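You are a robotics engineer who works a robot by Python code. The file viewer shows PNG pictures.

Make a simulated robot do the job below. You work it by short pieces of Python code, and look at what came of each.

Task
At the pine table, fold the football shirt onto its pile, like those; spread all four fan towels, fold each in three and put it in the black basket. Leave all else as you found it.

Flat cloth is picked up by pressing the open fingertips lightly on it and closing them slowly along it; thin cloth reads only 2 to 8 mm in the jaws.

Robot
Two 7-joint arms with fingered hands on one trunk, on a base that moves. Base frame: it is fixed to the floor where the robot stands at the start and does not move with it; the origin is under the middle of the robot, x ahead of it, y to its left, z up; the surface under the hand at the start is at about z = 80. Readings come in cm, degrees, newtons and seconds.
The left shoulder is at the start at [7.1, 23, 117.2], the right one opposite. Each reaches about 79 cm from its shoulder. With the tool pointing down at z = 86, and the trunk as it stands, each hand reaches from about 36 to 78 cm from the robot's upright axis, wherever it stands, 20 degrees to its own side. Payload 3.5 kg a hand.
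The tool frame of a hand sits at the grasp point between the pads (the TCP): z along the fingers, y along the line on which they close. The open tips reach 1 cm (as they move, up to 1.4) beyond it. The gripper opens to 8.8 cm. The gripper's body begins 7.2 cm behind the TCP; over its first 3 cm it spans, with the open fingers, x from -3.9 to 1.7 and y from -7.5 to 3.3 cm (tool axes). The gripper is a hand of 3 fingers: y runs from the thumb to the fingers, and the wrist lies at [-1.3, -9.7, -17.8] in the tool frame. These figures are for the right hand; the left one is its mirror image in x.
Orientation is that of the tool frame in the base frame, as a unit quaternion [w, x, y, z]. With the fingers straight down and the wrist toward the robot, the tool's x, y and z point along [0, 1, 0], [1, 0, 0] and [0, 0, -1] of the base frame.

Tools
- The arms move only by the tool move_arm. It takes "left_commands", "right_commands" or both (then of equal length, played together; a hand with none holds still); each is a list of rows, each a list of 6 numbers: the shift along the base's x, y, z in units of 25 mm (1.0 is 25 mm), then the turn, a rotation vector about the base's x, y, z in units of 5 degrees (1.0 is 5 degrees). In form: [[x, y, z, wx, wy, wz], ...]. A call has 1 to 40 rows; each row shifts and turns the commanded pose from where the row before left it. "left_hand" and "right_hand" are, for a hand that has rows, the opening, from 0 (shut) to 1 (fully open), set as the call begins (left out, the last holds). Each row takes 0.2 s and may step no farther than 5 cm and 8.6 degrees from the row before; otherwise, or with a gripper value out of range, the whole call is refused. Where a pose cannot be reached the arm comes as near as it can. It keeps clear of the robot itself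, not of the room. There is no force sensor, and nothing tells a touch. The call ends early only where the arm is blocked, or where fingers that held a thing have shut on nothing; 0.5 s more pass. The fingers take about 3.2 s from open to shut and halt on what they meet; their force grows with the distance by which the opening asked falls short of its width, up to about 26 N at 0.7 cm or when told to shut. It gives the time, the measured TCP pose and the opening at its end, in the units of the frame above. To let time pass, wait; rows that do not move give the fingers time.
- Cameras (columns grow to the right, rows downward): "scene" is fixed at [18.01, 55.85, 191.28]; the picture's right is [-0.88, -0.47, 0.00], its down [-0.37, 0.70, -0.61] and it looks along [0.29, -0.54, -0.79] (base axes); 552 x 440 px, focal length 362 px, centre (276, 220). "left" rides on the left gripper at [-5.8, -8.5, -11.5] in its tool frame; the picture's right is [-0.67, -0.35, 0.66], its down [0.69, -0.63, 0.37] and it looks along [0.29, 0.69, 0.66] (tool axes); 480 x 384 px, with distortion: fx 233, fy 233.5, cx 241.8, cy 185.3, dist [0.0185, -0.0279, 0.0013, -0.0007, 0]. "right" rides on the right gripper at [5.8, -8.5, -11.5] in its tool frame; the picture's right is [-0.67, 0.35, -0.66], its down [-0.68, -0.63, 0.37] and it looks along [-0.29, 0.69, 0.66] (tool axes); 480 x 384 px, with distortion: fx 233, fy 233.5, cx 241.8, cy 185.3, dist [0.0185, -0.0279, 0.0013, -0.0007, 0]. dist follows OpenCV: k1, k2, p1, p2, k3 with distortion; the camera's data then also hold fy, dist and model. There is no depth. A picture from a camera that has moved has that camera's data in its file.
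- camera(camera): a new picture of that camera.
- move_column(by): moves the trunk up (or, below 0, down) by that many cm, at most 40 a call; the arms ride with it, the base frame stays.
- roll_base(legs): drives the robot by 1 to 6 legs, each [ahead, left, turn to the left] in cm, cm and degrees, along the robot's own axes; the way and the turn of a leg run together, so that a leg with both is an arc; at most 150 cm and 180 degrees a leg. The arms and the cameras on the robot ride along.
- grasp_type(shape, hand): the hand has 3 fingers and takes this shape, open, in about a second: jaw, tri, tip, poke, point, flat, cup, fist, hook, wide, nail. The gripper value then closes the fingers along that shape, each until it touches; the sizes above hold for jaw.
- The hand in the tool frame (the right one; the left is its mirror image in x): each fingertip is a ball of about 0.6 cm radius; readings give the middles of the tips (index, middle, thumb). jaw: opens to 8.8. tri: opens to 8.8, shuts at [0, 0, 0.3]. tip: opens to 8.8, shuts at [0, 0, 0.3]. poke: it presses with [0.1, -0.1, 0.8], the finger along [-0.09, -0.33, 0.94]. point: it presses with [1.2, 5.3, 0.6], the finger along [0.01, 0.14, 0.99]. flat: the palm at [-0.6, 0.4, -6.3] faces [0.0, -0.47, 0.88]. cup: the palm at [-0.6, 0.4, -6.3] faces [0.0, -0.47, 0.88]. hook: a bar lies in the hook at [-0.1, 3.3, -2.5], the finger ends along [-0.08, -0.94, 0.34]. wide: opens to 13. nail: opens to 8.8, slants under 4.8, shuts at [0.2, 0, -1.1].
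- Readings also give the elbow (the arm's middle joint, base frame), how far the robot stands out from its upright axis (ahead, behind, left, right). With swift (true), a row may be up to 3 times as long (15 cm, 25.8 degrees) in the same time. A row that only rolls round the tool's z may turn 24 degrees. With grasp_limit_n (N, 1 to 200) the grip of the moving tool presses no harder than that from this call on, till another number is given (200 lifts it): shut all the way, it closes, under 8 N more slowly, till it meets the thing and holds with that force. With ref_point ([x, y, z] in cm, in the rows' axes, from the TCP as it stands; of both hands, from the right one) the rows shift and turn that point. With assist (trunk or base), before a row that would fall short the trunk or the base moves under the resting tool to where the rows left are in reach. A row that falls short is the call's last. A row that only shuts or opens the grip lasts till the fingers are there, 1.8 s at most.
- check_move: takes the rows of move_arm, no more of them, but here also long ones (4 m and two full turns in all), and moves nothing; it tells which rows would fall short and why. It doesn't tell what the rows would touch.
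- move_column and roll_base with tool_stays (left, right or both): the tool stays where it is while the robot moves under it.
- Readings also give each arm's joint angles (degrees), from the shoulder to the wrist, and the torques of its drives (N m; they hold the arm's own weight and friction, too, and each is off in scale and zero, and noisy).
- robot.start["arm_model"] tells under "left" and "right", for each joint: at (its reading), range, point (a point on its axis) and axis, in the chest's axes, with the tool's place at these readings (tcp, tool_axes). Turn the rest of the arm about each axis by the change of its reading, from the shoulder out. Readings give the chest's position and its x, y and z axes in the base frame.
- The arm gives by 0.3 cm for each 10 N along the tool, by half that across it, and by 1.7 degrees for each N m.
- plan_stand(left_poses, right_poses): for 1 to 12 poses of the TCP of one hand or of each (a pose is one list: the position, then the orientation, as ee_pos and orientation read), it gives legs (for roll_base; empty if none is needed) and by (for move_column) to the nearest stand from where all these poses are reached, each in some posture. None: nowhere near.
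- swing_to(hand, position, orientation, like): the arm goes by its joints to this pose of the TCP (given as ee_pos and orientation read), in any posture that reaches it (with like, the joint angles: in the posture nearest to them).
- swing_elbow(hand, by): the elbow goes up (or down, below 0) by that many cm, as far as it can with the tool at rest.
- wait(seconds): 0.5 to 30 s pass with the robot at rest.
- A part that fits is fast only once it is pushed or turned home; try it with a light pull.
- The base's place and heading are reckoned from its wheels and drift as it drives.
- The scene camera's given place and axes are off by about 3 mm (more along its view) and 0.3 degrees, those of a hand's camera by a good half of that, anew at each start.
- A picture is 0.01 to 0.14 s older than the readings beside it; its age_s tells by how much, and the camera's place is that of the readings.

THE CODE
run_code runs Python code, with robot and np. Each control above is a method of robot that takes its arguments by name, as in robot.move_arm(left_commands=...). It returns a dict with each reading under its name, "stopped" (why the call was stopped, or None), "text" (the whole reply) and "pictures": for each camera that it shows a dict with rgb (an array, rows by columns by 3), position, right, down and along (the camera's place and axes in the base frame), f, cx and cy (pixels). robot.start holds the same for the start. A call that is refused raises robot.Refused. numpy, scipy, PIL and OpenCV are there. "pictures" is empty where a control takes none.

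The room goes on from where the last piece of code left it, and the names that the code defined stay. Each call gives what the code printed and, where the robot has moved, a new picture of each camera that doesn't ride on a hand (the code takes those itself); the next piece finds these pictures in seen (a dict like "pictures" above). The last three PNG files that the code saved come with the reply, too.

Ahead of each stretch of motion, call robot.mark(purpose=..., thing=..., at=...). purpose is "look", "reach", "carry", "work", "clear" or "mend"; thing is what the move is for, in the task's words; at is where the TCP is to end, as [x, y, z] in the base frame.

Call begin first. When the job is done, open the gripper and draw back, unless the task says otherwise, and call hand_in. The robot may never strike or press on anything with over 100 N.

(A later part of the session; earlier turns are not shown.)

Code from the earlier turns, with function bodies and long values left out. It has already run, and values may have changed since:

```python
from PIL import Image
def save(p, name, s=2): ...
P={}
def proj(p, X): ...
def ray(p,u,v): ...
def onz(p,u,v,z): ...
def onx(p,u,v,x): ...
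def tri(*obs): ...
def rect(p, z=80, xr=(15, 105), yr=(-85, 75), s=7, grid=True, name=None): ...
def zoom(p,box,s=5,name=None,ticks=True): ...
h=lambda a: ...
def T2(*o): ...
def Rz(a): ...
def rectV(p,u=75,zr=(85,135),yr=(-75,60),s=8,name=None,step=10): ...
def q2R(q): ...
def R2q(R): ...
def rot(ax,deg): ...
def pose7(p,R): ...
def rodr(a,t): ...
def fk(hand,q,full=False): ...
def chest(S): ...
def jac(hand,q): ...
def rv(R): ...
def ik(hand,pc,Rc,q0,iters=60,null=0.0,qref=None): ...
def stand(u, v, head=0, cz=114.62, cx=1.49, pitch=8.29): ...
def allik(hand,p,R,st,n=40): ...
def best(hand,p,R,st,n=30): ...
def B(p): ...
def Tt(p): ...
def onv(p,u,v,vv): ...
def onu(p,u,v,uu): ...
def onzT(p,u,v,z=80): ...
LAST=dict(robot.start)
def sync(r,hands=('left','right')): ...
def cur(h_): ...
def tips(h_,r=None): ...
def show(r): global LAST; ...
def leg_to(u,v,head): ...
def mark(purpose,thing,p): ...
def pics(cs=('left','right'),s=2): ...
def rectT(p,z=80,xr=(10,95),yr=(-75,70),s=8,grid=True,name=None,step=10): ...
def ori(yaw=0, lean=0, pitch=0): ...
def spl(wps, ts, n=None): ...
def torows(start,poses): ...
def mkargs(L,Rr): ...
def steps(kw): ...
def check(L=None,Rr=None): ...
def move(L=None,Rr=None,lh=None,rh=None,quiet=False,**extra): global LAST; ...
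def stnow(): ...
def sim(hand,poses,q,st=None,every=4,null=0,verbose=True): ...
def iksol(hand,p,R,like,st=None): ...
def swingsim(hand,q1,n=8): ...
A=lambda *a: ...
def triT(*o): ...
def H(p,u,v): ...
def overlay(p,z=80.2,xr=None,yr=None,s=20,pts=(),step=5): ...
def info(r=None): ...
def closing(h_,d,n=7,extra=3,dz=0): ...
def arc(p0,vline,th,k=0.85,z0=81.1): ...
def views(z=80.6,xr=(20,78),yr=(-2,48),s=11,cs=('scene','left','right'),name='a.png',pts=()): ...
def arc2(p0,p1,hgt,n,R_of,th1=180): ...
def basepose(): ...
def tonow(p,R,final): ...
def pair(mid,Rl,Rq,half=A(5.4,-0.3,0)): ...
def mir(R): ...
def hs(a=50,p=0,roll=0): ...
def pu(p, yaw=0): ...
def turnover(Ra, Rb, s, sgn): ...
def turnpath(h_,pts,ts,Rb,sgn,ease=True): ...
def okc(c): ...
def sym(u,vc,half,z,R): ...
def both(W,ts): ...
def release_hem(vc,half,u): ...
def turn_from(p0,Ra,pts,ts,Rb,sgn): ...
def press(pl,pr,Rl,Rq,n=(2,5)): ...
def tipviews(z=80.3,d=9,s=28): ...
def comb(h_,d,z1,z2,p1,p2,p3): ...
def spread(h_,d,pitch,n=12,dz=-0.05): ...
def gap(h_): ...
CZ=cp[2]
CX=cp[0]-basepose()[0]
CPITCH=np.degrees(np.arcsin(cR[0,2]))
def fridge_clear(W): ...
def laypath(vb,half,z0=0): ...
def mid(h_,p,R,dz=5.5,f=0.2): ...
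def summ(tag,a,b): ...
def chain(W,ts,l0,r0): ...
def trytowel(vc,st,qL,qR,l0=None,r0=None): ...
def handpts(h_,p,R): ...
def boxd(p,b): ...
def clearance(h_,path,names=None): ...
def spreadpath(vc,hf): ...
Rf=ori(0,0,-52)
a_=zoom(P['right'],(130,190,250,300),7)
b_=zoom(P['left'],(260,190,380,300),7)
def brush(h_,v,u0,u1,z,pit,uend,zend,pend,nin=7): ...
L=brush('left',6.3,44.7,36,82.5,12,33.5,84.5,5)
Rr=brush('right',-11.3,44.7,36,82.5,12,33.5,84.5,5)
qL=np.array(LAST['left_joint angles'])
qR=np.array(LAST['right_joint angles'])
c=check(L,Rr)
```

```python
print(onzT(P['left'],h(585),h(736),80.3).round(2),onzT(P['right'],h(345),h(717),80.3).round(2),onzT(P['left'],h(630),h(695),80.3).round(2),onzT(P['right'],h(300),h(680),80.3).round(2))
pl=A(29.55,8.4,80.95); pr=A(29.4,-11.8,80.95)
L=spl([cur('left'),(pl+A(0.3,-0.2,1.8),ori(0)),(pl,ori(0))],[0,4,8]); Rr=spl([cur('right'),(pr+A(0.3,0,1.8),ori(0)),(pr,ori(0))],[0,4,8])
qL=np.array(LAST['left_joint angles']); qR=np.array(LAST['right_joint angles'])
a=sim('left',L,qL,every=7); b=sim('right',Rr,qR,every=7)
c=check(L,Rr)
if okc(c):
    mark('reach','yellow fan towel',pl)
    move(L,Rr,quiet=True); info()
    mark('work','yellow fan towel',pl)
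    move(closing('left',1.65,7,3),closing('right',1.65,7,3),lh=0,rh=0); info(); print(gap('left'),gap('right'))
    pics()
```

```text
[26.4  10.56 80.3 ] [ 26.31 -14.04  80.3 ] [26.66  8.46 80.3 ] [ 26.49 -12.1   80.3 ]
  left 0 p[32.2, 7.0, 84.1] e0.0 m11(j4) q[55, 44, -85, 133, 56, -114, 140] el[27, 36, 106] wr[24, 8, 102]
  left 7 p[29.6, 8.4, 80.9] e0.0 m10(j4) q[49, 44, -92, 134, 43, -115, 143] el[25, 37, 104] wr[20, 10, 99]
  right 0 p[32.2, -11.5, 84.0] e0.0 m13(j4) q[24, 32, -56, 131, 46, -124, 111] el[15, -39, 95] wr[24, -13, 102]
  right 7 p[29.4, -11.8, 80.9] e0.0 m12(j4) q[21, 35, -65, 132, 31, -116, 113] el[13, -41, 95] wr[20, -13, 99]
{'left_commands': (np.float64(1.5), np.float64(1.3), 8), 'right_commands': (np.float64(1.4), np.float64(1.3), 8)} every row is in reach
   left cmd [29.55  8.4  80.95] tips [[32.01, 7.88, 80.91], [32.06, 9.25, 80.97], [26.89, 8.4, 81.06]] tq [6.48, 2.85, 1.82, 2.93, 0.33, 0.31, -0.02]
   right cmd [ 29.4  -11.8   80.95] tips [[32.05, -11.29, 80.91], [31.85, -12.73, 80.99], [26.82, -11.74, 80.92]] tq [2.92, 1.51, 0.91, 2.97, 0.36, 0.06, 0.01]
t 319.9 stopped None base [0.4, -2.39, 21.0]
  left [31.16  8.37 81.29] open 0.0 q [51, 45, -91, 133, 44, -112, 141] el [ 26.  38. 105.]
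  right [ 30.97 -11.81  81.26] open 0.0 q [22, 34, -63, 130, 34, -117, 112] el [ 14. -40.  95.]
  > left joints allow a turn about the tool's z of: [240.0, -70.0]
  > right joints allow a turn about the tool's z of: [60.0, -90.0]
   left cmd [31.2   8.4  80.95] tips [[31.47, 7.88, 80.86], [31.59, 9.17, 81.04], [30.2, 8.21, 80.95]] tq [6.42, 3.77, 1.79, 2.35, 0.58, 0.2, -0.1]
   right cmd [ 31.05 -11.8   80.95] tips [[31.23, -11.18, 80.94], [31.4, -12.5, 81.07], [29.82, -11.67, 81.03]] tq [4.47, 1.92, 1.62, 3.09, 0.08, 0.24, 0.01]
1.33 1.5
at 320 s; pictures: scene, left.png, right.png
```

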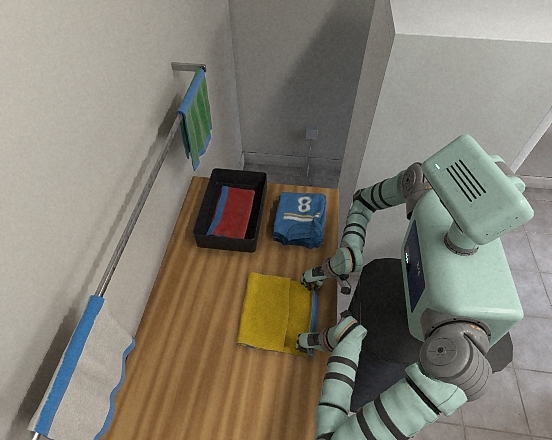

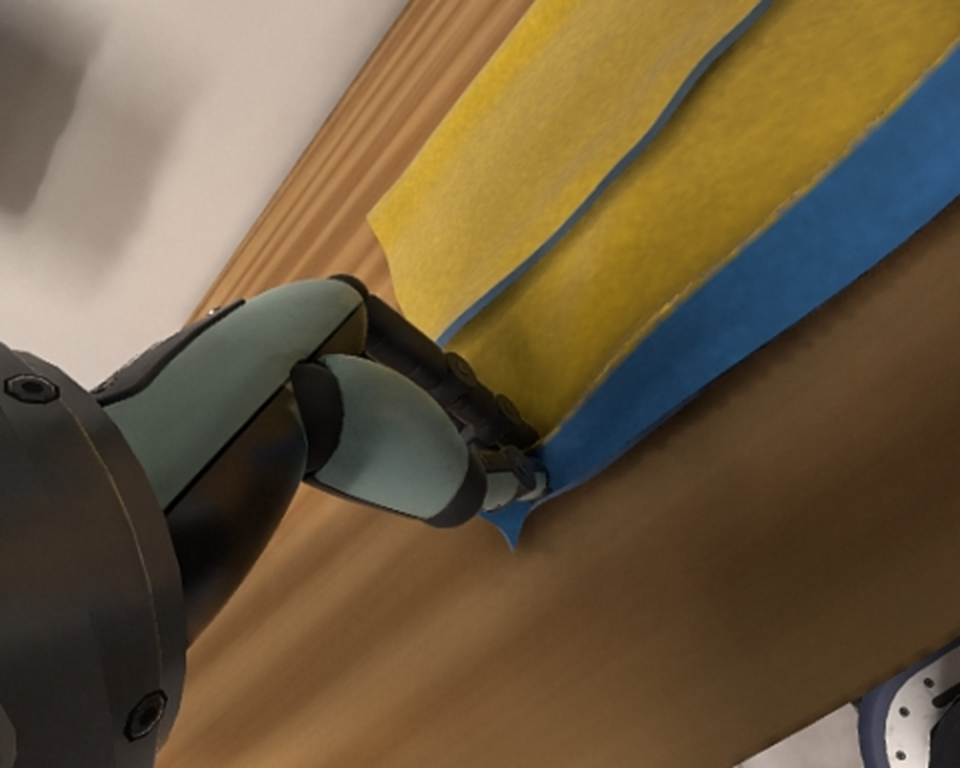

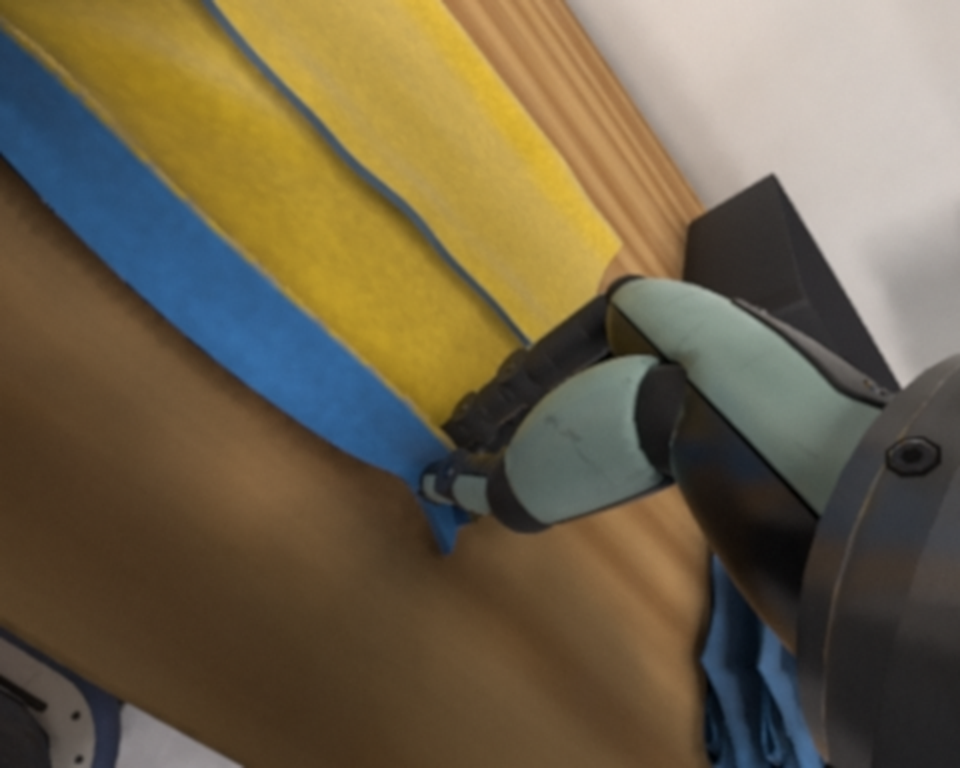

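```python
def foldpath(h_,uend,vend,zend,pend,n=20,top=87):
    p,R=cur(h_); d=uend-p[0]
    W=[(p,R)]+[(A(p[0]+d*f,p[1]+(vend-p[1])*f,z),ori(0,0,pend*g)) for f,z,g in ((0.03,83.2,0.1),(0.23,top-1,0.35),(0.5,top,0.62),(0.8,top-1.5,0.88),(1,zend,1))]
    return spl(W,[0,3,7,11,16,n])
L=foldpath('left',46.4,7.8,84.0,50); Rr=foldpath('right',46.4,-12.5,84.0,50)
qL=np.array(LAST['left_joint angles']); qR=np.array(LAST['right_joint angles'])
a=sim('left',L,qL,every=7); b=sim('right',Rr,qR,every=7)
c=check(L,Rr)
if okc(c):
    mark('work','yellow fan towel',L[-1][0])
    move(L,Rr); print(gap('left'),gap('right')); pics()
    P['scene']=robot.camera(camera='scene')['pictures']['scene']; views(z=81,xr=(28,60),yr=(-20,14),s=16)
```

```text
left 0 p[31.3, 8.4, 81.7] e0.0 m12(j4) q[52, 46, -90, 132, 47, -111, 140] el[26, 38, 105] wr[22, 10, 100]
  left 7 p[35.6, 8.2, 86.4] e0.0 m21(j4) q[65, 49, -79, 123, 80, -98, 120] el[29, 37, 112] wr[33, 9, 106]
  left 14 p[42.5, 8.0, 85.9] e0.0 m55(j4) q[69, 41, -75, 89, 108, -97, 92] el[32, 33, 112] wr[47, 9, 106]
  left 19 p[46.4, 7.8, 84.0] e0.0 m47(j5) q[71, 30, -74, 63, 117, -102, 78] el[33, 28, 111] wr[54, 9, 103]
  right 0 p[31.1, -11.8, 81.7] e0.0 m14(j4) q[23, 34, -61, 130, 37, -117, 111] el[15, -40, 95] wr[22, -13, 100]
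  right 7 p[35.5, -12.0, 86.4] e0.0 m23(j4) q[32, 27, -42, 121, 80, -138, 112] el[20, -37, 96] wr[33, -13, 106]
  right 14 p[42.5, -12.3, 85.9] e0.0 m24(j6) q[46, 22, -36, 87, 100, -140, 102] el[26, -33, 100] wr[47, -14, 106]
  right 19 p[46.4, -12.5, 84.0] e0.0 m28(j6) q[54, 15, -32, 61, 96, -136, 86] el[29, -28, 102] wr[54, -14, 103]
{'left_commands': (np.float64(1.2), np.float64(3.4), 20), 'right_commands': (np.float64(1.2), np.float64(3.4), 20)} every row is in reach
t 325.0 stopped None base [0.4, -2.39, 21.0]
  left [46.44  7.8  84.01] open 0.0 q [71, 31, -73, 66, 117, -102, 79] el [ 33.  28. 111.]
  right [ 46.36 -12.51  84.06] open 0.0 q [55, 18, -36, 64, 100, -134, 88] el [ 29. -29. 103.]
  > left joints allow a turn about the tool's z of: [70.0, -60.0]
  > right joints allow a turn about the tool's z of: [60.0, -70.0]
1.27 1.46
at 325 s; pictures: scene, left.png, right.png, a.png
```

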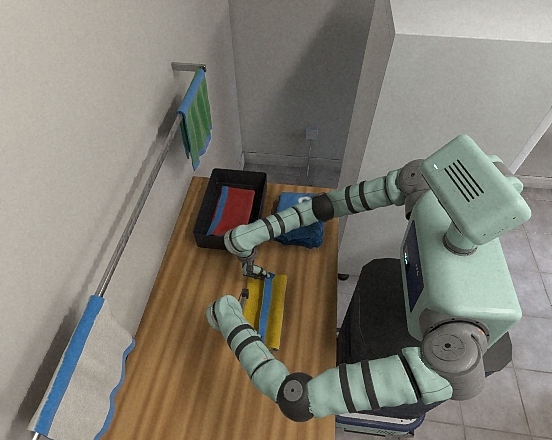

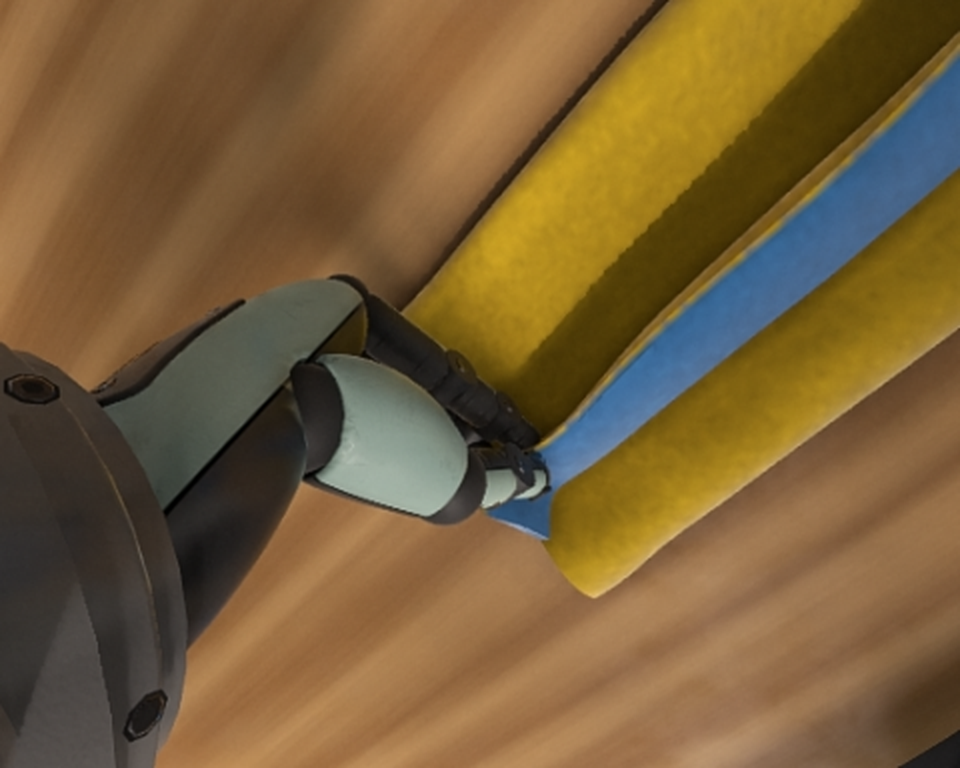

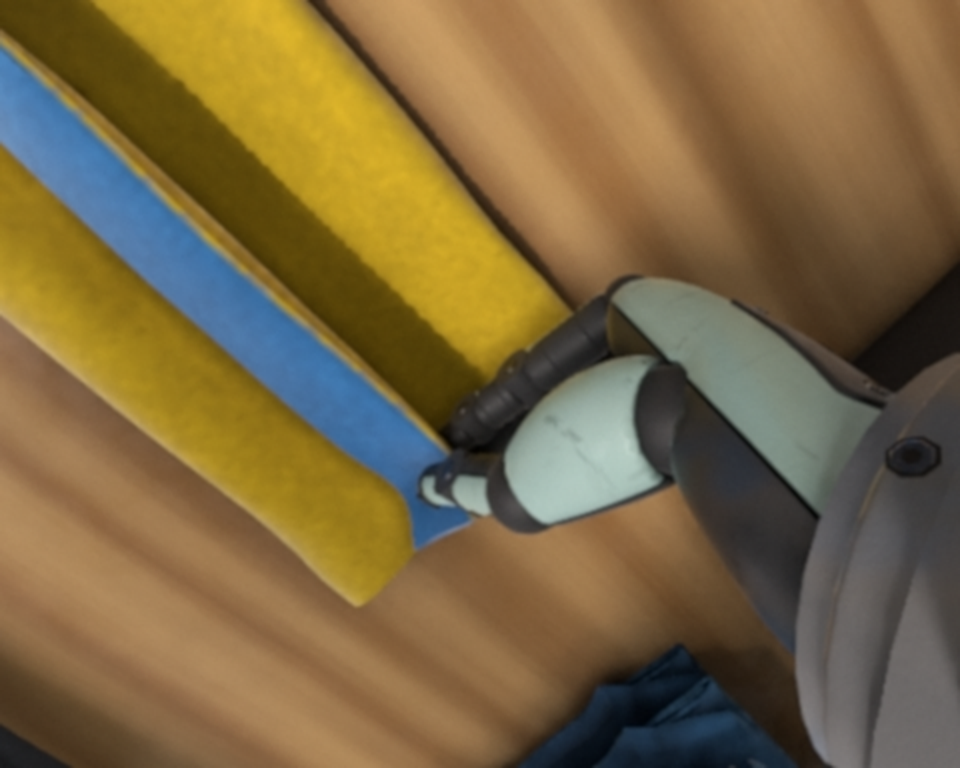

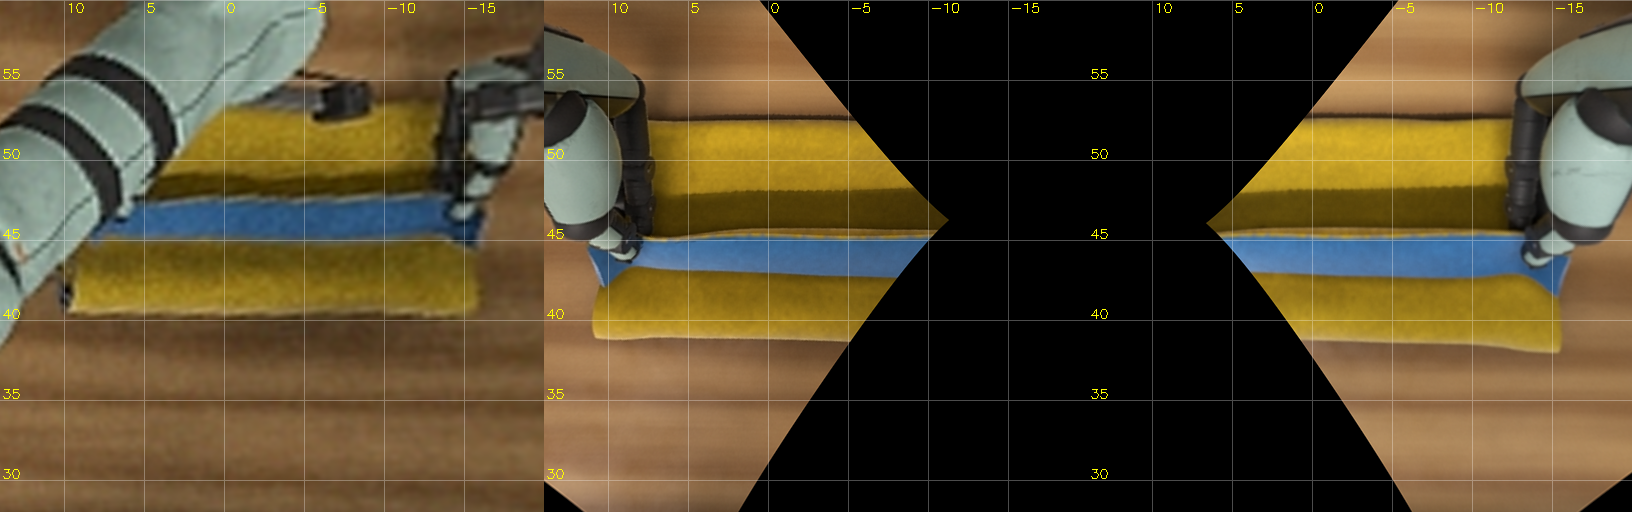

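```python
mark('clear','yellow fan towel',A(47,7,86.5))
def relnear(h_,v):
    p,R=cur(h_); return spl([(p,R),(p+A(0.4,0,0.3),R),(A(p[0]+1.8,(p[1]+v)/2,86),ori(0,0,35)),(A(p[0]+0.5,v,86.3),ori(0,0,5))],[0,2,5,10])
L=relnear('left',6.5); Rr=relnear('right',-11.3)
move(L,Rr,lh=0.44,rh=0.44); pics()
P['scene']=robot.camera(camera='scene')['pictures']['scene']; views(z=81.6,xr=(28,60),yr=(-20,14),s=16)
```

```text
t 327.5 stopped None base [0.4, -2.39, 21.0]
  left [46.87  6.57 86.29] open 3.92 q [67, 44, -78, 109, 63, -90, 113] el [ 31.  35. 111.]
  right [ 46.83 -11.33  86.41] open 3.96 q [38, 26, -42, 107, 53, -112, 92] el [ 23. -35.  98.]
  > left joints allow a turn about the tool's z of: [300.0, -50.0]
  > right joints allow a turn about the tool's z of: [60.0, -300.0]
at 327 s; pictures: scene, left.png, right.png, a.png
```

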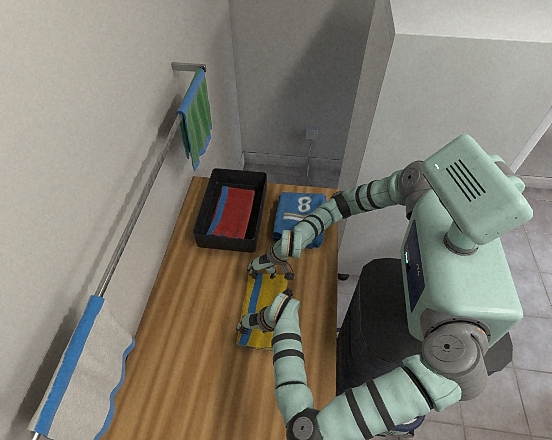

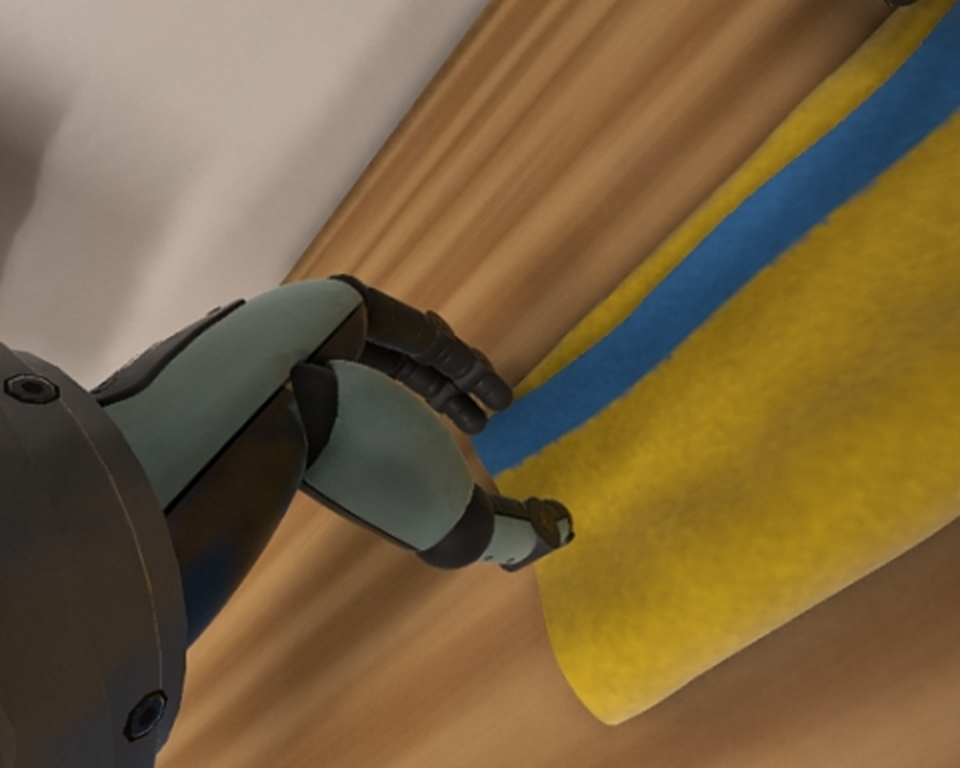

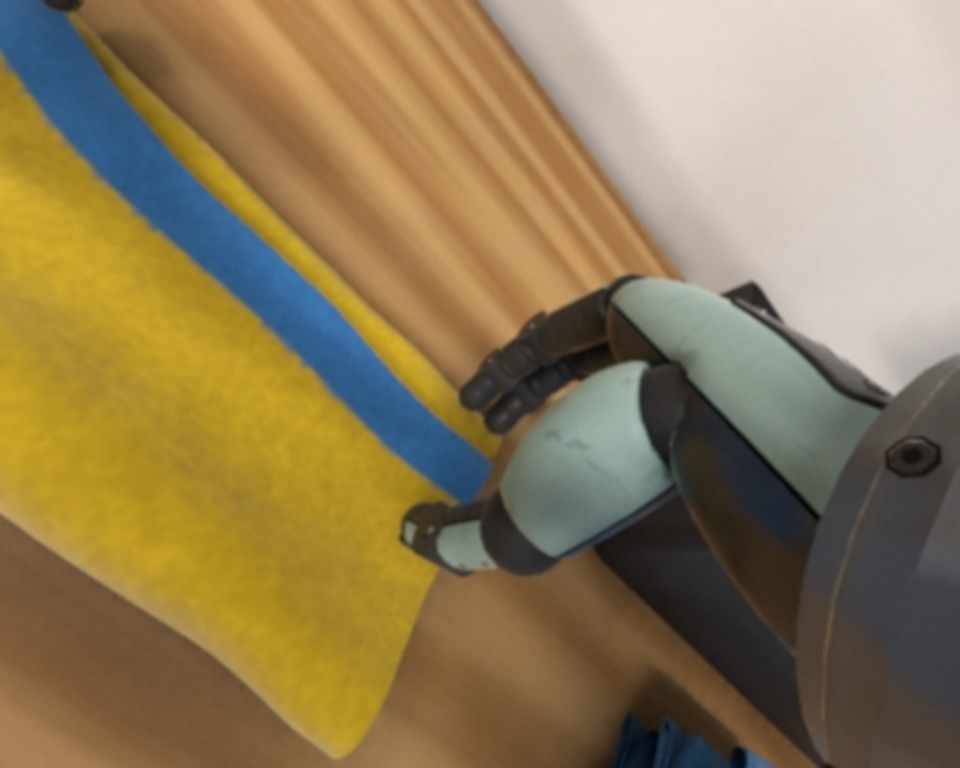

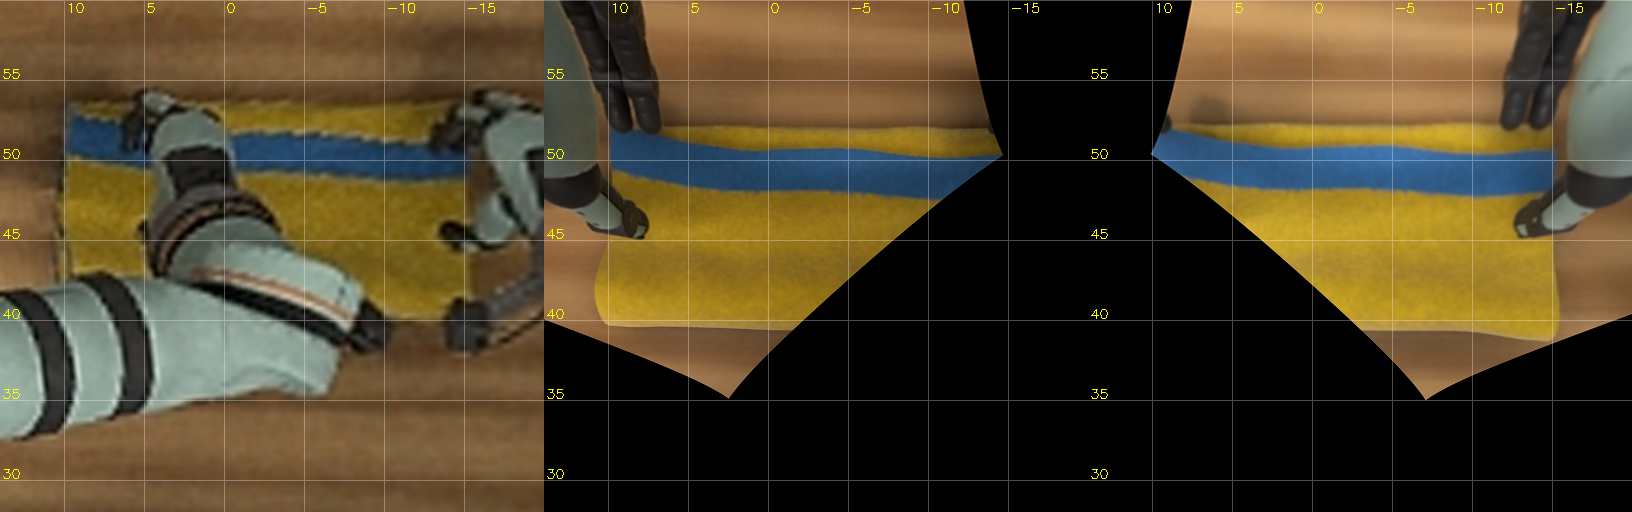

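```python
def packetpinch(pl,pr,thing):
    Rp=ori(0,0,6)
    L=spl([cur('left'),(pl+A(0,0,1.6),Rp),(pl,Rp)],[0,4,7]); Rr=spl([cur('right'),(pr+A(0,0,1.6),Rp),(pr,Rp)],[0,4,7])
    mark('reach',thing,pl)
    move(L,Rr,lh=0.53,rh=0.53,quiet=True); info()
    mark('work',thing,pl)
    move(closing('left',-1.5,8,3),closing('right',-1.5,8,3),lh=0,rh=0,quiet=True); info(); print(gap('left'),gap('right'))
packetpinch(A(49.9,6.9,81.5),A(49.8,-12.0,81.5),'yellow fan towel')
if min(gap('left'),gap('right'))>1.7:
    pl=cur('left')[0]; pr=cur('right')[0]
    L=spl([cur('left'),(pl+A(-0.6,0,3.6),ori(0,0,3)),(pl+A(-0.3,-0.1,8.6),ori(0))],[0,4,8]); Rr=spl([cur('right'),(pr+A(-0.6,0,3.6),ori(0,0,3)),(pr+A(-0.2,-0.1,8.6),ori(0))],[0,4,8])
    mark('carry','yellow fan towel',L[-1][0]); move(L,Rr); print(gap('left'),gap('right'))
pics(); P['scene']=robot.camera(camera='scene')['pictures']['scene']; zoom(P['scene'],(205,245,335,375),7,'a.png')
```

```text
left cmd [49.9  6.9 81.5] tips [[52.67, 6.42, 81.0], [52.8, 7.77, 80.95], [46.91, 6.83, 81.55]] tq [12.03, 2.78, 4.49, 1.48, -0.1, 0.14, -0.05]
   right cmd [ 49.8 -12.   81.5] tips [[52.59, -11.63, 81.08], [52.63, -12.97, 80.98], [46.82, -12.07, 81.61]] tq [9.99, 1.23, 3.26, 3.42, -0.04, 0.01, -0.03]
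   left cmd [48.4  6.9 81.5] tips [[48.67, 6.28, 81.27], [48.68, 7.68, 81.1], [46.66, 6.79, 81.39]] tq [11.28, 3.75, 4.16, 0.7, -0.26, -0.29, -0.16]
   right cmd [ 48.3 -12.   81.5] tips [[48.56, -11.65, 81.36], [48.47, -12.99, 81.42], [46.66, -11.99, 81.6]] tq [9.18, 1.98, 3.01, 2.82, -0.16, -0.23, -0.1]
2.03 1.88
t 334.4 stopped None base [0.4, -2.39, 21.0]
  left [48.11  6.77 90.14] open 0.0 q [69, 46, -76, 112, 63, -94, 115] el [ 31.  35. 113.]
  right [ 48.07 -12.17  90.16] open 0.0 q [39, 27, -39, 111, 53, -115, 92] el [ 23. -36.  98.]
  > left joints allow a turn about the tool's z of: [300.0, -40.0]
  > right joints allow a turn about the tool's z of: [60.0, -300.0]
1.91 1.74
at 335 s; pictures: scene, left.png, right.png, a.png
```

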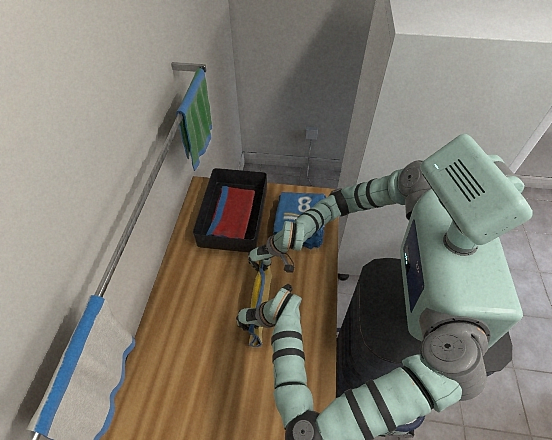

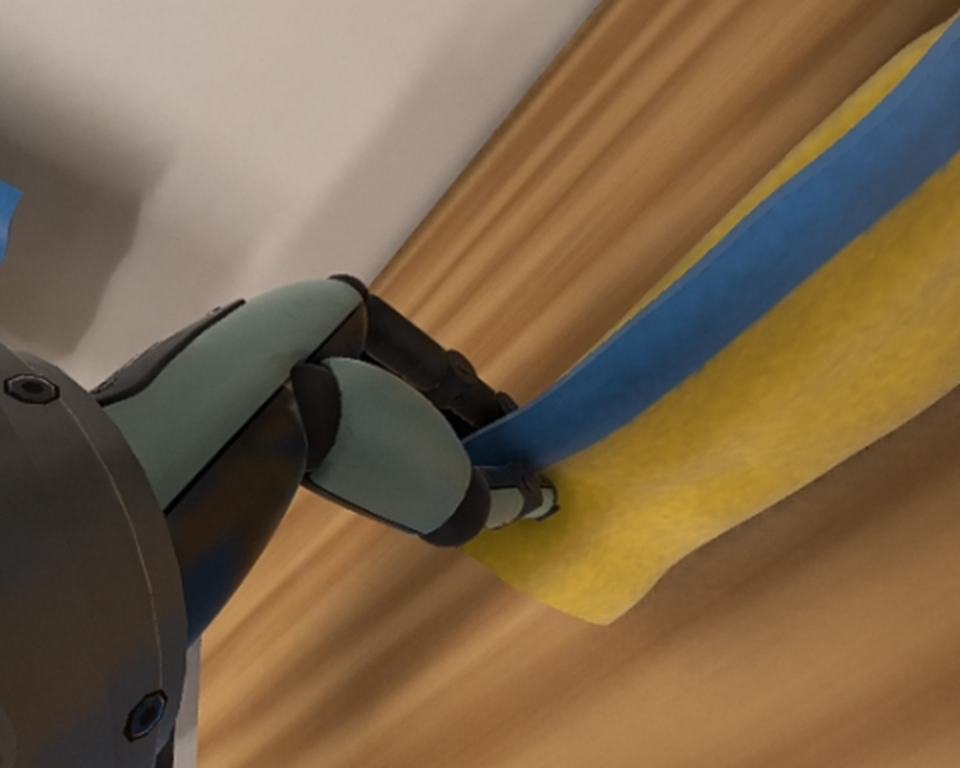

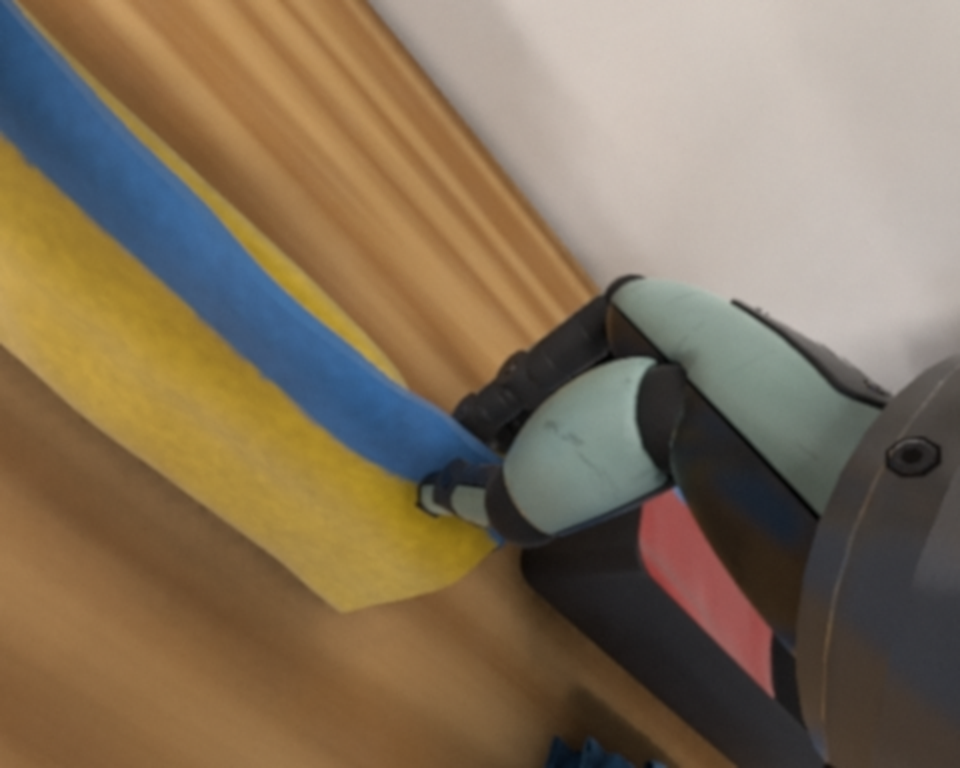

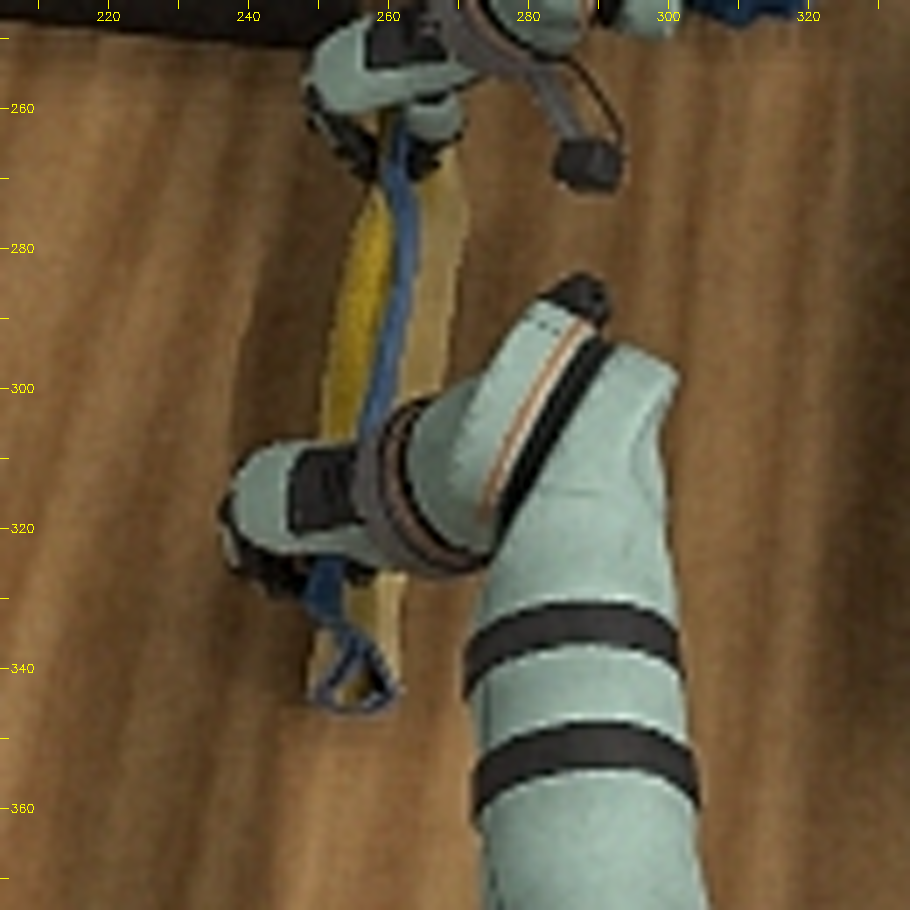

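```python
FS=(1,-16.7,-12.5); vb=-40.2
def tocarry(half,z=100.5,n=12):
    (pl,Rl),(pr,Rq)=sym(57.5,vb,half,z,ori(0,0,-8))
    pl,Rl=tonow(pl,Rl,FS); pr,Rq=tonow(pr,Rq,FS)
    L=spl([cur('left'),mid('left',pl,Rl),(pl,Rl)],[0,4,n]); Rr=spl([cur('right'),mid('right',pr,Rq),(pr,Rq)],[0,4,n])
    return L,Rr
half=9.47
L,Rr=tocarry(half); print(L[-1][0],Rr[-1][0])
qL=np.array(LAST['left_joint angles']); qR=np.array(LAST['right_joint angles'])
a=sim('left',L,qL,every=12); b=sim('right',Rr,qR,every=12)
st=stand(*FS,CZ,CX,CPITCH)
W=[sym(57.5,vb,half,100.5,ori(0,0,-8)),sym(58.3,vb,half,91,ori(0,0,-8)),sym(64.7,vb,half,84,ori(0,0,-14))]
b2=sim('right',[w[1] for w in W],b[-1][0],st,every=1); cl=[round(fridge_clear(x[2]),1) for x in b2]; print(cl)
c=check(L,Rr)
if okc(c) and min(cl)>7:
    mark('carry','yellow fan towel',A(57.5,-30.7,100.5))
    move(L,Rr); print(gap('left'),gap('right'))
    if abs(Tt(LAST['right_elbow'])-b[-1][2][3]).max()<1.5:
        r=robot.roll_base(legs=[leg_to(*FS)]); show(r); sync(r); print(basepose(),gap('left'),gap('right')); pics()
```

```text
[ 57.68234081  -4.29636309 100.5       ] [ 61.63635381 -22.81903517 100.5       ]
  left 0 p[48.5, 6.4, 91.7] e0.0 m32(j4) q[70, 46, -75, 112, 65, -96, 117] el[32, 35, 114] wr[39, 7, 109]
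  left 11 p[57.7, -4.3, 100.5] e0.0 m46(j2) q[87, 23, -72, 82, 72, -106, 123] el[36, 21, 118] wr[46, -6, 117]
  right 0 p[48.6, -12.5, 91.7] e0.0 m32(j4) q[41, 28, -37, 112, 55, -115, 90] el[24, -36, 99] wr[39, -14, 109]
  right 11 p[61.6, -22.8, 100.5] e0.0 m53(j4) q[51, 39, -24, 91, 64, -88, 49] el[27, -41, 106] wr[50, -27, 117]
  right 0 p[57.5, -49.7, 100.5] e0.0 m54(j4) q[52, 39, -24, 90, 64, -88, 49] el[20, -60, 106] wr[45, -51, 117]
  right 1 p[58.3, -49.7, 91.0] e0.0 m57(j2) q[46, 34, -27, 82, 53, -72, 41] el[19, -58, 102] wr[46, -51, 107]
  right 2 p[64.7, -49.7, 84.0] e0.0 m47(j2) q[52, 24, -31, 53, 43, -43, 25] el[23, -53, 103] wr[51, -51, 99]
[np.float64(4.8), np.float64(5.1), np.float64(11.1)]
{'left_commands': (np.float64(1.9), np.float64(1.3), 12), 'right_commands': (np.float64(2.2), np.float64(1.3), 12)} every row is in reach
at 335 s; pictures: scene
```

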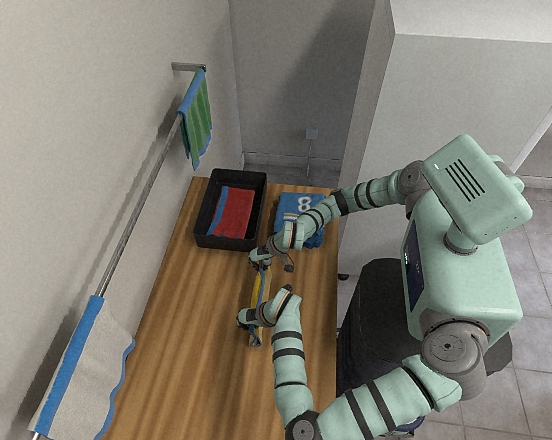

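```python
qLc,qRc=a[-1][0].copy(),b[-1][0].copy()
def elbow_to(hand,q,dz,st=None,steps_=30):
    cp,cR=st or stnow(); p,R,pts,J=jac(hand,q); z0=(pts@cR.T+cp)[3][2]; q=q.copy()
    for i in range(400):
        p_,R_,pts,J=jac(hand,q); z=(pts@cR.T+cp)[3][2]
        if (z-z0-dz)*np.sign(dz)>=0: break
        n=np.linalg.svd(J)[2][-1]
        z1=(jac(hand,q+n*0.5)[2]@cR.T+cp)[3][2]
        if abs(z1-z)<0.004: break
        q=q+n*0.7*np.sign((z1-z)*dz); q=ik(hand,p,R,q,10)[0]
    return q
def shoulder_clear(W): return W[1][1]+62
def green(stn,dzel,yl,yr,pp,verbose=False):
    st=stand(*stn,CZ,CX,CPITCH); qR_=elbow_to('right',qRc,dzel)
    W=[sym(57.5,vb,half,100.5,ori(0,0,-8)),sym(58.3,vb,half,91,ori(0,0,-8)),sym(64.7,vb,half,84,ori(0,0,-14)),sym(64,vb,half,93,ori(0,0,-18))]
    L,Rr=chain(W[1:],[4,8,12],*W[0])
    a=sim('left',[W[0][0]]+L,qLc,st,verbose=False); b=sim('right',[W[0][1]]+Rr,qR_,st,verbose=False); summ(' lay',a,b)
    Rl=rot('z',yl)@mir(pu(pp)); Rq=rot('z',yr)@pu(pp)
    L=turn_from(*L[-1],[A(64,-34,101),A(66.5,-38,103.5)],[9,25],Rl,1)
    Rr=turn_from(*Rr[-1],[A(65,-53,101),A(67,-58,103.5)],[9,25],Rq,-1)
    a=sim('left',L,a[-1][0],st,verbose=verbose); b=sim('right',Rr,b[-1][0],st,verbose=verbose); summ(' turn',a,b)
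    L2,R2=chain([((A(73.4,-39.7,106.3),Rl),(A(73.5,-59.1,106.3),Rq))],[5],L[-1],Rr[-1])
    a=sim('left',L2,a[-1][0],st,verbose=verbose); b=sim('right',R2,b[-1][0],st,verbose=verbose); summ(' grasp',a,b)
    print('  shoulder',b[-1][2][1].round(1))
    return st,L2[-1],R2[-1],a[-1][0],b[-1][0]
for stn in [(1,-21,-12),(1,-24,-12),(1.5,-24,-10)]:
    for yl,yr,pp in [(-20,0,42),(-25,0,45)]:
        print(stn,yl,yr,pp); green(stn,-6,yl,yr,pp)
```

```text
(1, -21, -12) -20 0 42
 lay eL 0.0 eR 0.0 mL 39 mR 34 clear 10.2 zel 97 qL [79, 24, -79, 74, 48, -87, 118] qR [46, 12, -7, 74, 32, -67, 24] elR [ 22. -53.  99.] elL [ 41.  -3. 113.]
 turn eL 0.0 eR 0.0 mL 7 mR 37 clear 1.4 zel 99 qL [103, 1, -140, 59, 33, -79, -4] qR [49, 38, -45, 68, -60, -25, -50] elR [ 20. -63. 104.] elL [ 37. -16. 120.]
 grasp eL 0.0 eR 0.0 mL 1 mR 39 clear 3.2 zel 104 qL [93, -6, -146, 23, 28, -49, -18] qR [64, 30, -51, 41, -87, -20, -18] elR [ 26. -59. 108.] elL [ 35. -17. 114.]
  shoulder [  1.5 -45.3 120.3]
(1, -21, -12) -25 0 45
 lay eL 0.0 eR 0.0 mL 39 mR 34 clear 10.2 zel 97 qL [79, 24, -79, 74, 48, -87, 118] qR [46, 12, -7, 74, 32, -67, 24] elR [ 22. -53.  99.] elL [ 41.  -3. 113.]
 turn eL 0.0 eR 0.0 mL 4 mR 37 clear 1.8 zel 99 qL [101, 1, -143, 59, 26, -80, 2] qR [48, 35, -43, 65, -73, -25, -40] elR [ 20. -62. 103.] elL [ 37. -16. 119.]
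 grasp eL 0.0 eR 0.0 mL 0 mR 35 clear 3.9 zel 104 qL [91, -5, -147, 22, 17, -49, -8] qR [65, 29, -54, 37, -94, -25, -7] elR [ 26. -58. 108.] elL [ 35. -16. 113.]
  shoulder [  1.5 -45.3 120.3]
(1, -24, -12) -20 0 42
 lay eL 0.0 eR 0.0 mL 45 mR 31 clear 8.4 zel 97 qL [77, 30, -78, 80, 47, -88, 118] qR [46, 11, -10, 75, 29, -67, 29] elR [ 22. -55.  99.] elL [ 41.  -3. 113.]
 turn eL 0.0 eR 0.0 mL 7 mR 36 clear 0.3 zel 99 qL [104, 6, -140, 67, 31, -83, 0] qR [55, 40, -60, 70, -48, -36, -46] elR [ 21. -66. 106.] elL [ 38. -17. 121.]
 grasp eL 0.0 eR 0.0 mL 2 mR 44 clear 1.3 zel 107 qL [99, 1, -145, 41, 26, -59, -9] qR [66, 31, -61, 46, -65, -26, -29] elR [ 26. -61. 109.] elL [ 37. -18. 118.]
  shoulder [  1.5 -48.3 120.4]
(1, -24, -12) -25 0 45
 lay eL 0.0 eR 0.0 mL 45 mR 31 clear 8.4 zel 97 qL [77, 30, -78, 80, 47, -88, 118] qR [46, 11, -10, 75, 29, -67, 29] elR [ 22. -55.  99.] elL [ 41.  -3. 113.]
 turn eL 0.0 eR 0.0 mL 5 mR 36 clear 0.7 zel 99 qL [102, 6, -142, 66, 24, -84, 5] qR [54, 38, -58, 67, -56, -37, -40] elR [ 21. -66. 105.] elL [ 38. -17. 121.]
 grasp eL 0.0 eR 0.0 mL 0 mR 39 clear 1.8 zel 106 qL [98, 2, -147, 40, 17, -60, -1] qR [67, 29, -62, 41, -73, -30, -19] elR [ 27. -61. 109.] elL [ 37. -18. 117.]
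  shoulder [  1.5 -48.3 120.4]
(1.5, -24, -10) -20 0 42
 lay eL 0.0 eR 0.0 mL 43 mR 32 clear 8.3 zel 96 qL [77, 27, -78, 79, 47, -87, 118] qR [43, 12, -9, 80, 29, -70, 30] elR [ 22. -55.  98.] elL [ 40.  -3. 113.]
 turn eL 0.0 eR 0.0 mL 7 mR 37 clear 0.4 zel 98 qL [104, 3, -140, 65, 31, -82, -1] qR [53, 44, -59, 75, -45, -38, -47] elR [ 22. -67. 106.] elL [ 37. -17. 121.]
 grasp eL 0.0 eR 0.0 mL 1 mR 51 clear 1.5 zel 107 qL [99, -2, -146, 38, 26, -57, -10] qR [63, 36, -60, 53, -58, -28, -37] elR [ 26. -63. 109.] elL [ 37. -18. 117.]
  shoulder [  2.8 -48.3 120.3]
(1.5, -24, -10) -25 0 45
 lay eL 0.0 eR 0.0 mL 43 mR 32 clear 8.3 zel 96 qL [77, 27, -78, 79, 47, -87, 118] qR [43, 12, -9, 80, 29, -70, 30] elR [ 22. -55.  98.] elL [ 40.  -3. 113.]
 turn eL 0.0 eR 0.0 mL 4 mR 37 clear 0.3 zel 98 qL [103, 3, -143, 65, 24, -83, 5] qR [52, 42, -57, 72, -53, -39, -42] elR [ 22. -67. 105.] elL [ 38. -17. 120.]
 grasp eL 0.0 eR 0.0 mL 0 mR 47 clear 1.7 zel 106 qL [97, -1, -147, 37, 17, -58, -2] qR [63, 34, -60, 49, -66, -30, -27] elR [ 27. -62. 108.] elL [ 37. -17. 117.]
  shoulder [  2.8 -48.3 120.3]
at 335 s; pictures: none, as the robot has not moved
```

```python
def green(stn,dzel,yl,yr,pp,dz2=0,verbose=False,midR=(66,-47,101)):
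    st=stand(*stn,CZ,CX,CPITCH); qR_=elbow_to('right',qRc,dzel)
    W=[sym(57.5,vb,half,100.5,ori(0,0,-8)),sym(58.3,vb,half,91,ori(0,0,-8)),sym(64.7,vb,half,84,ori(0,0,-14)),sym(64,vb,half,93,ori(0,0,-18))]
    L,Rr=chain(W[1:],[4,8,12],*W[0])
    a=sim('left',[W[0][0]]+L,qLc,st,verbose=False); b=sim('right',[W[0][1]]+Rr,qR_,st,verbose=False); summ(' lay',a,b)
    Rl=rot('z',yl)@mir(pu(pp)); Rq=rot('z',yr)@pu(pp)
    L=turn_from(*L[-1],[A(64,-29,101),A(66.5,-31,102.5),A(68,-37.5,103.3)],[9,20,27],Rl,1)
    Rr=turn_from(*Rr[-1],[A(*midR),A(68,-50,102.5),A(69,-57,103.3)],[9,20,27],Rq,-1)
    a=sim('left',L,a[-1][0],st,verbose=verbose); b=sim('right',Rr,b[-1][0],st,verbose=verbose); summ(' turn',a,b); print('    ',[round(fridge_clear(x[2])) for x in b])
    qq=b[-1][0] if not dz2 else elbow_to('right',b[-1][0],dz2,st)
    L2,R2=chain([((A(73.4,-39.7,106.3),Rl),(A(73.5,-59.1,106.3),Rq))],[5],L[-1],Rr[-1])
    a=sim('left',L2,a[-1][0],st,verbose=verbose); b=sim('right',R2,qq,st,verbose=verbose); summ(' grasp',a,b); print('    ',[round(fridge_clear(x[2])) for x in b])
    def ys(u,v,hf,z,p,yaw,yl_,yr_):
        d=rot('z',yaw)@A(0,hf,0); return (A(u,v,z)+d,rot('z',yl_)@mir(pu(p))),(A(u,v,z)-d,rot('z',yr_)@pu(p))
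    L3,R3=chain([ys(66,-44,9.8,112,32,-3,yl,yr-3),ys(57,-35,10,128,5,-8,-15,-6),ys(48,-27,10.4,148,-20,-12,-12,-12)],[6,13,22],L2[-1],R2[-1])
    a=sim('left',L3,a[-1][0],st,verbose=verbose); b=sim('right',R3,b[-1][0],st,verbose=verbose); summ(' pull',a,b); print('    ',[round(fridge_clear(x[2])) for x in b])
for stn in [(1,-18.5,-12),(1,-20,-12)]:
    for dz2 in (0,-6):
        print(stn,dz2); green(stn,-7,-25,-8,42,dz2)
```

```text
(1, -18.5, -12) 0
 lay eL 0.0 eR 0.0 mL 34 mR 28 clear 14.4 zel 97 qL [81, 19, -80, 68, 49, -86, 118] qR [46, 8, 3, 73, 31, -67, 14] elR [ 22. -49.  99.] elL [ 40.  -3. 113.]
 turn eL 0.0 eR 0.0 mL 4 mR 32 clear 6.5 zel 99 qL [100, -1, -143, 50, 25, -69, -4] qR [57, 36, -57, 59, -48, -37, -46] elR [ 23. -59. 106.] elL [ 36. -14. 118.]
     [14, 14, 14, 14, 13, 13, 13, 12, 12, 11, 11, 10, 10, 9, 9, 9, 8, 8, 8, 8, 8, 7, 7, 7, 7, 7, 7]
 grasp eL 0.7 eR 0.0 mL 0 mR 37 clear 7.2 zel 107 qL [89, -8, -145, 14, 18, -41, -17] qR [67, 31, -60, 39, -61, -28, -31] elR [ 26. -56. 109.] elL [ 34. -15. 112.]
     [7, 8, 9, 10, 11]
 pull eL 0.0 eR 0.0 mL 0 mR 11 clear 2.0 zel 109 qL [164, 49, -117, 70, 164, -105, -104] qR [139, 45, -67, 67, 153, -141, -71] elR [ 19. -51. 145.] elL [ 22.   6. 151.]
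     [8, 7, 5, 4, 4, 3, 2, 2, 2, 2, 3, 3, 4, 4, 5, 6, 6, 7, 8, 9, 10, 12]
(1, -18.5, -12) -6
 lay eL 0.0 eR 0.0 mL 34 mR 28 clear 14.4 zel 97 qL [81, 19, -80, 68, 49, -86, 118] qR [46, 8, 3, 73, 31, -67, 14] elR [ 22. -49.  99.] elL [ 40.  -3. 113.]
 turn eL 0.0 eR 0.0 mL 4 mR 32 clear 6.5 zel 99 qL [100, -1, -143, 50, 25, -69, -4] qR [57, 36, -57, 59, -48, -37, -46] elR [ 23. -59. 106.] elL [ 36. -14. 118.]
     [14, 14, 14, 14, 13, 13, 13, 12, 12, 11, 11, 10, 10, 9, 9, 9, 8, 8, 8, 8, 8, 7, 7, 7, 7, 7, 7]
 grasp eL 0.7 eR 0.0 mL 0 mR 37 clear 9.9 zel 101 qL [89, -8, -145, 14, 18, -41, -17] qR [60, 23, -26, 39, -92, -14, -40] elR [ 26. -54. 106.] elL [ 34. -15. 112.]
     [10, 10, 11, 11, 12]
 pull eL 0.0 eR 0.0 mL 0 mR 8 clear 3.8 zel 103 qL [164, 49, -117, 70, 164, -105, -104] qR [134, 43, -56, 66, 156, -155, -59] elR [ 21. -51. 144.] elL [ 22.   6. 151.]
     [11, 9, 7, 6, 5, 4, 4, 4, 4, 5, 6, 8, 9, 9, 10, 10, 10, 10, 10, 11, 12, 13]
(1, -20, -12) 0
 lay eL 0.0 eR 0.0 mL 37 mR 27 clear 13.4 zel 96 qL [80, 22, -79, 72, 48, -87, 118] qR [46, 8, 2, 74, 30, -68, 17] elR [ 22. -50.  99.] elL [ 40.  -3. 113.]
 turn eL 0.0 eR 0.0 mL 4 mR 31 clear 5.6 zel 99 qL [101, 1, -143, 55, 24, -72, -2] qR [59, 36, -61, 61, -43, -41, -45] elR [ 23. -61. 107.] elL [ 37. -14. 119.]
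     [13, 13, 13, 13, 12, 12, 12, 11, 11, 10, 10, 10, 9, 9, 8, 8, 8, 7, 7, 7, 7, 7, 6, 6, 6, 6, 6]
 grasp eL 0.0 eR 0.0 mL 0 mR 40 clear 6.3 zel 107 qL [93, -5, -147, 23, 19, -46, -12] qR [68, 31, -64, 42, -54, -31, -35] elR [ 27. -57. 110.] elL [ 35. -16. 114.]
     [6, 7, 8, 8, 9]
 pull eL 0.0 eR 0.0 mL 0 mR 11 clear 1.8 zel 109 qL [165, 51, -119, 72, 164, -104, -105] qR [140, 43, -68, 65, 153, -141, -70] elR [ 20. -51. 145.] elL [ 22.   6. 151.]
     [7, 6, 5, 4, 3, 3, 2, 2, 2, 2, 2, 3, 3, 4, 5, 5, 6, 7, 8, 8, 10, 11]
(1, -20, -12) -6
 lay eL 0.0 eR 0.0 mL 37 mR 27 clear 13.4 zel 96 qL [80, 22, -79, 72, 48, -87, 118] qR [46, 8, 2, 74, 30, -68, 17] elR [ 22. -50.  99.] elL [ 40.  -3. 113.]
 turn eL 0.0 eR 0.0 mL 4 mR 31 clear 5.6 zel 99 qL [101, 1, -143, 55, 24, -72, -2] qR [59, 36, -61, 61, -43, -41, -45] elR [ 23. -61. 107.] elL [ 37. -14. 119.]
     [13, 13, 13, 13, 12, 12, 12, 11, 11, 10, 10, 10, 9, 9, 8, 8, 8, 7, 7, 7, 7, 7, 6, 6, 6, 6, 6]
 grasp eL 0.0 eR 0.0 mL 0 mR 39 clear 8.2 zel 102 qL [93, -5, -147, 23, 19, -46, -12] qR [59, 23, -29, 41, -80, -17, -49] elR [ 26. -55. 106.] elL [ 35. -16. 114.]
     [8, 9, 9, 10, 11]
 pull eL 0.0 eR 0.0 mL 0 mR 7 clear 3.8 zel 104 qL [165, 51, -119, 72, 164, -104, -105] qR [134, 40, -54, 65, 156, -157, -56] elR [ 22. -51. 144.] elL [ 22.   6. 151.]
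     [9, 8, 6, 5, 5, 4, 4, 4, 4, 5, 7, 8, 9, 10, 10, 10, 10, 10, 10, 11, 11, 12]
at 335 s; pictures: none, as the robot has not moved
```

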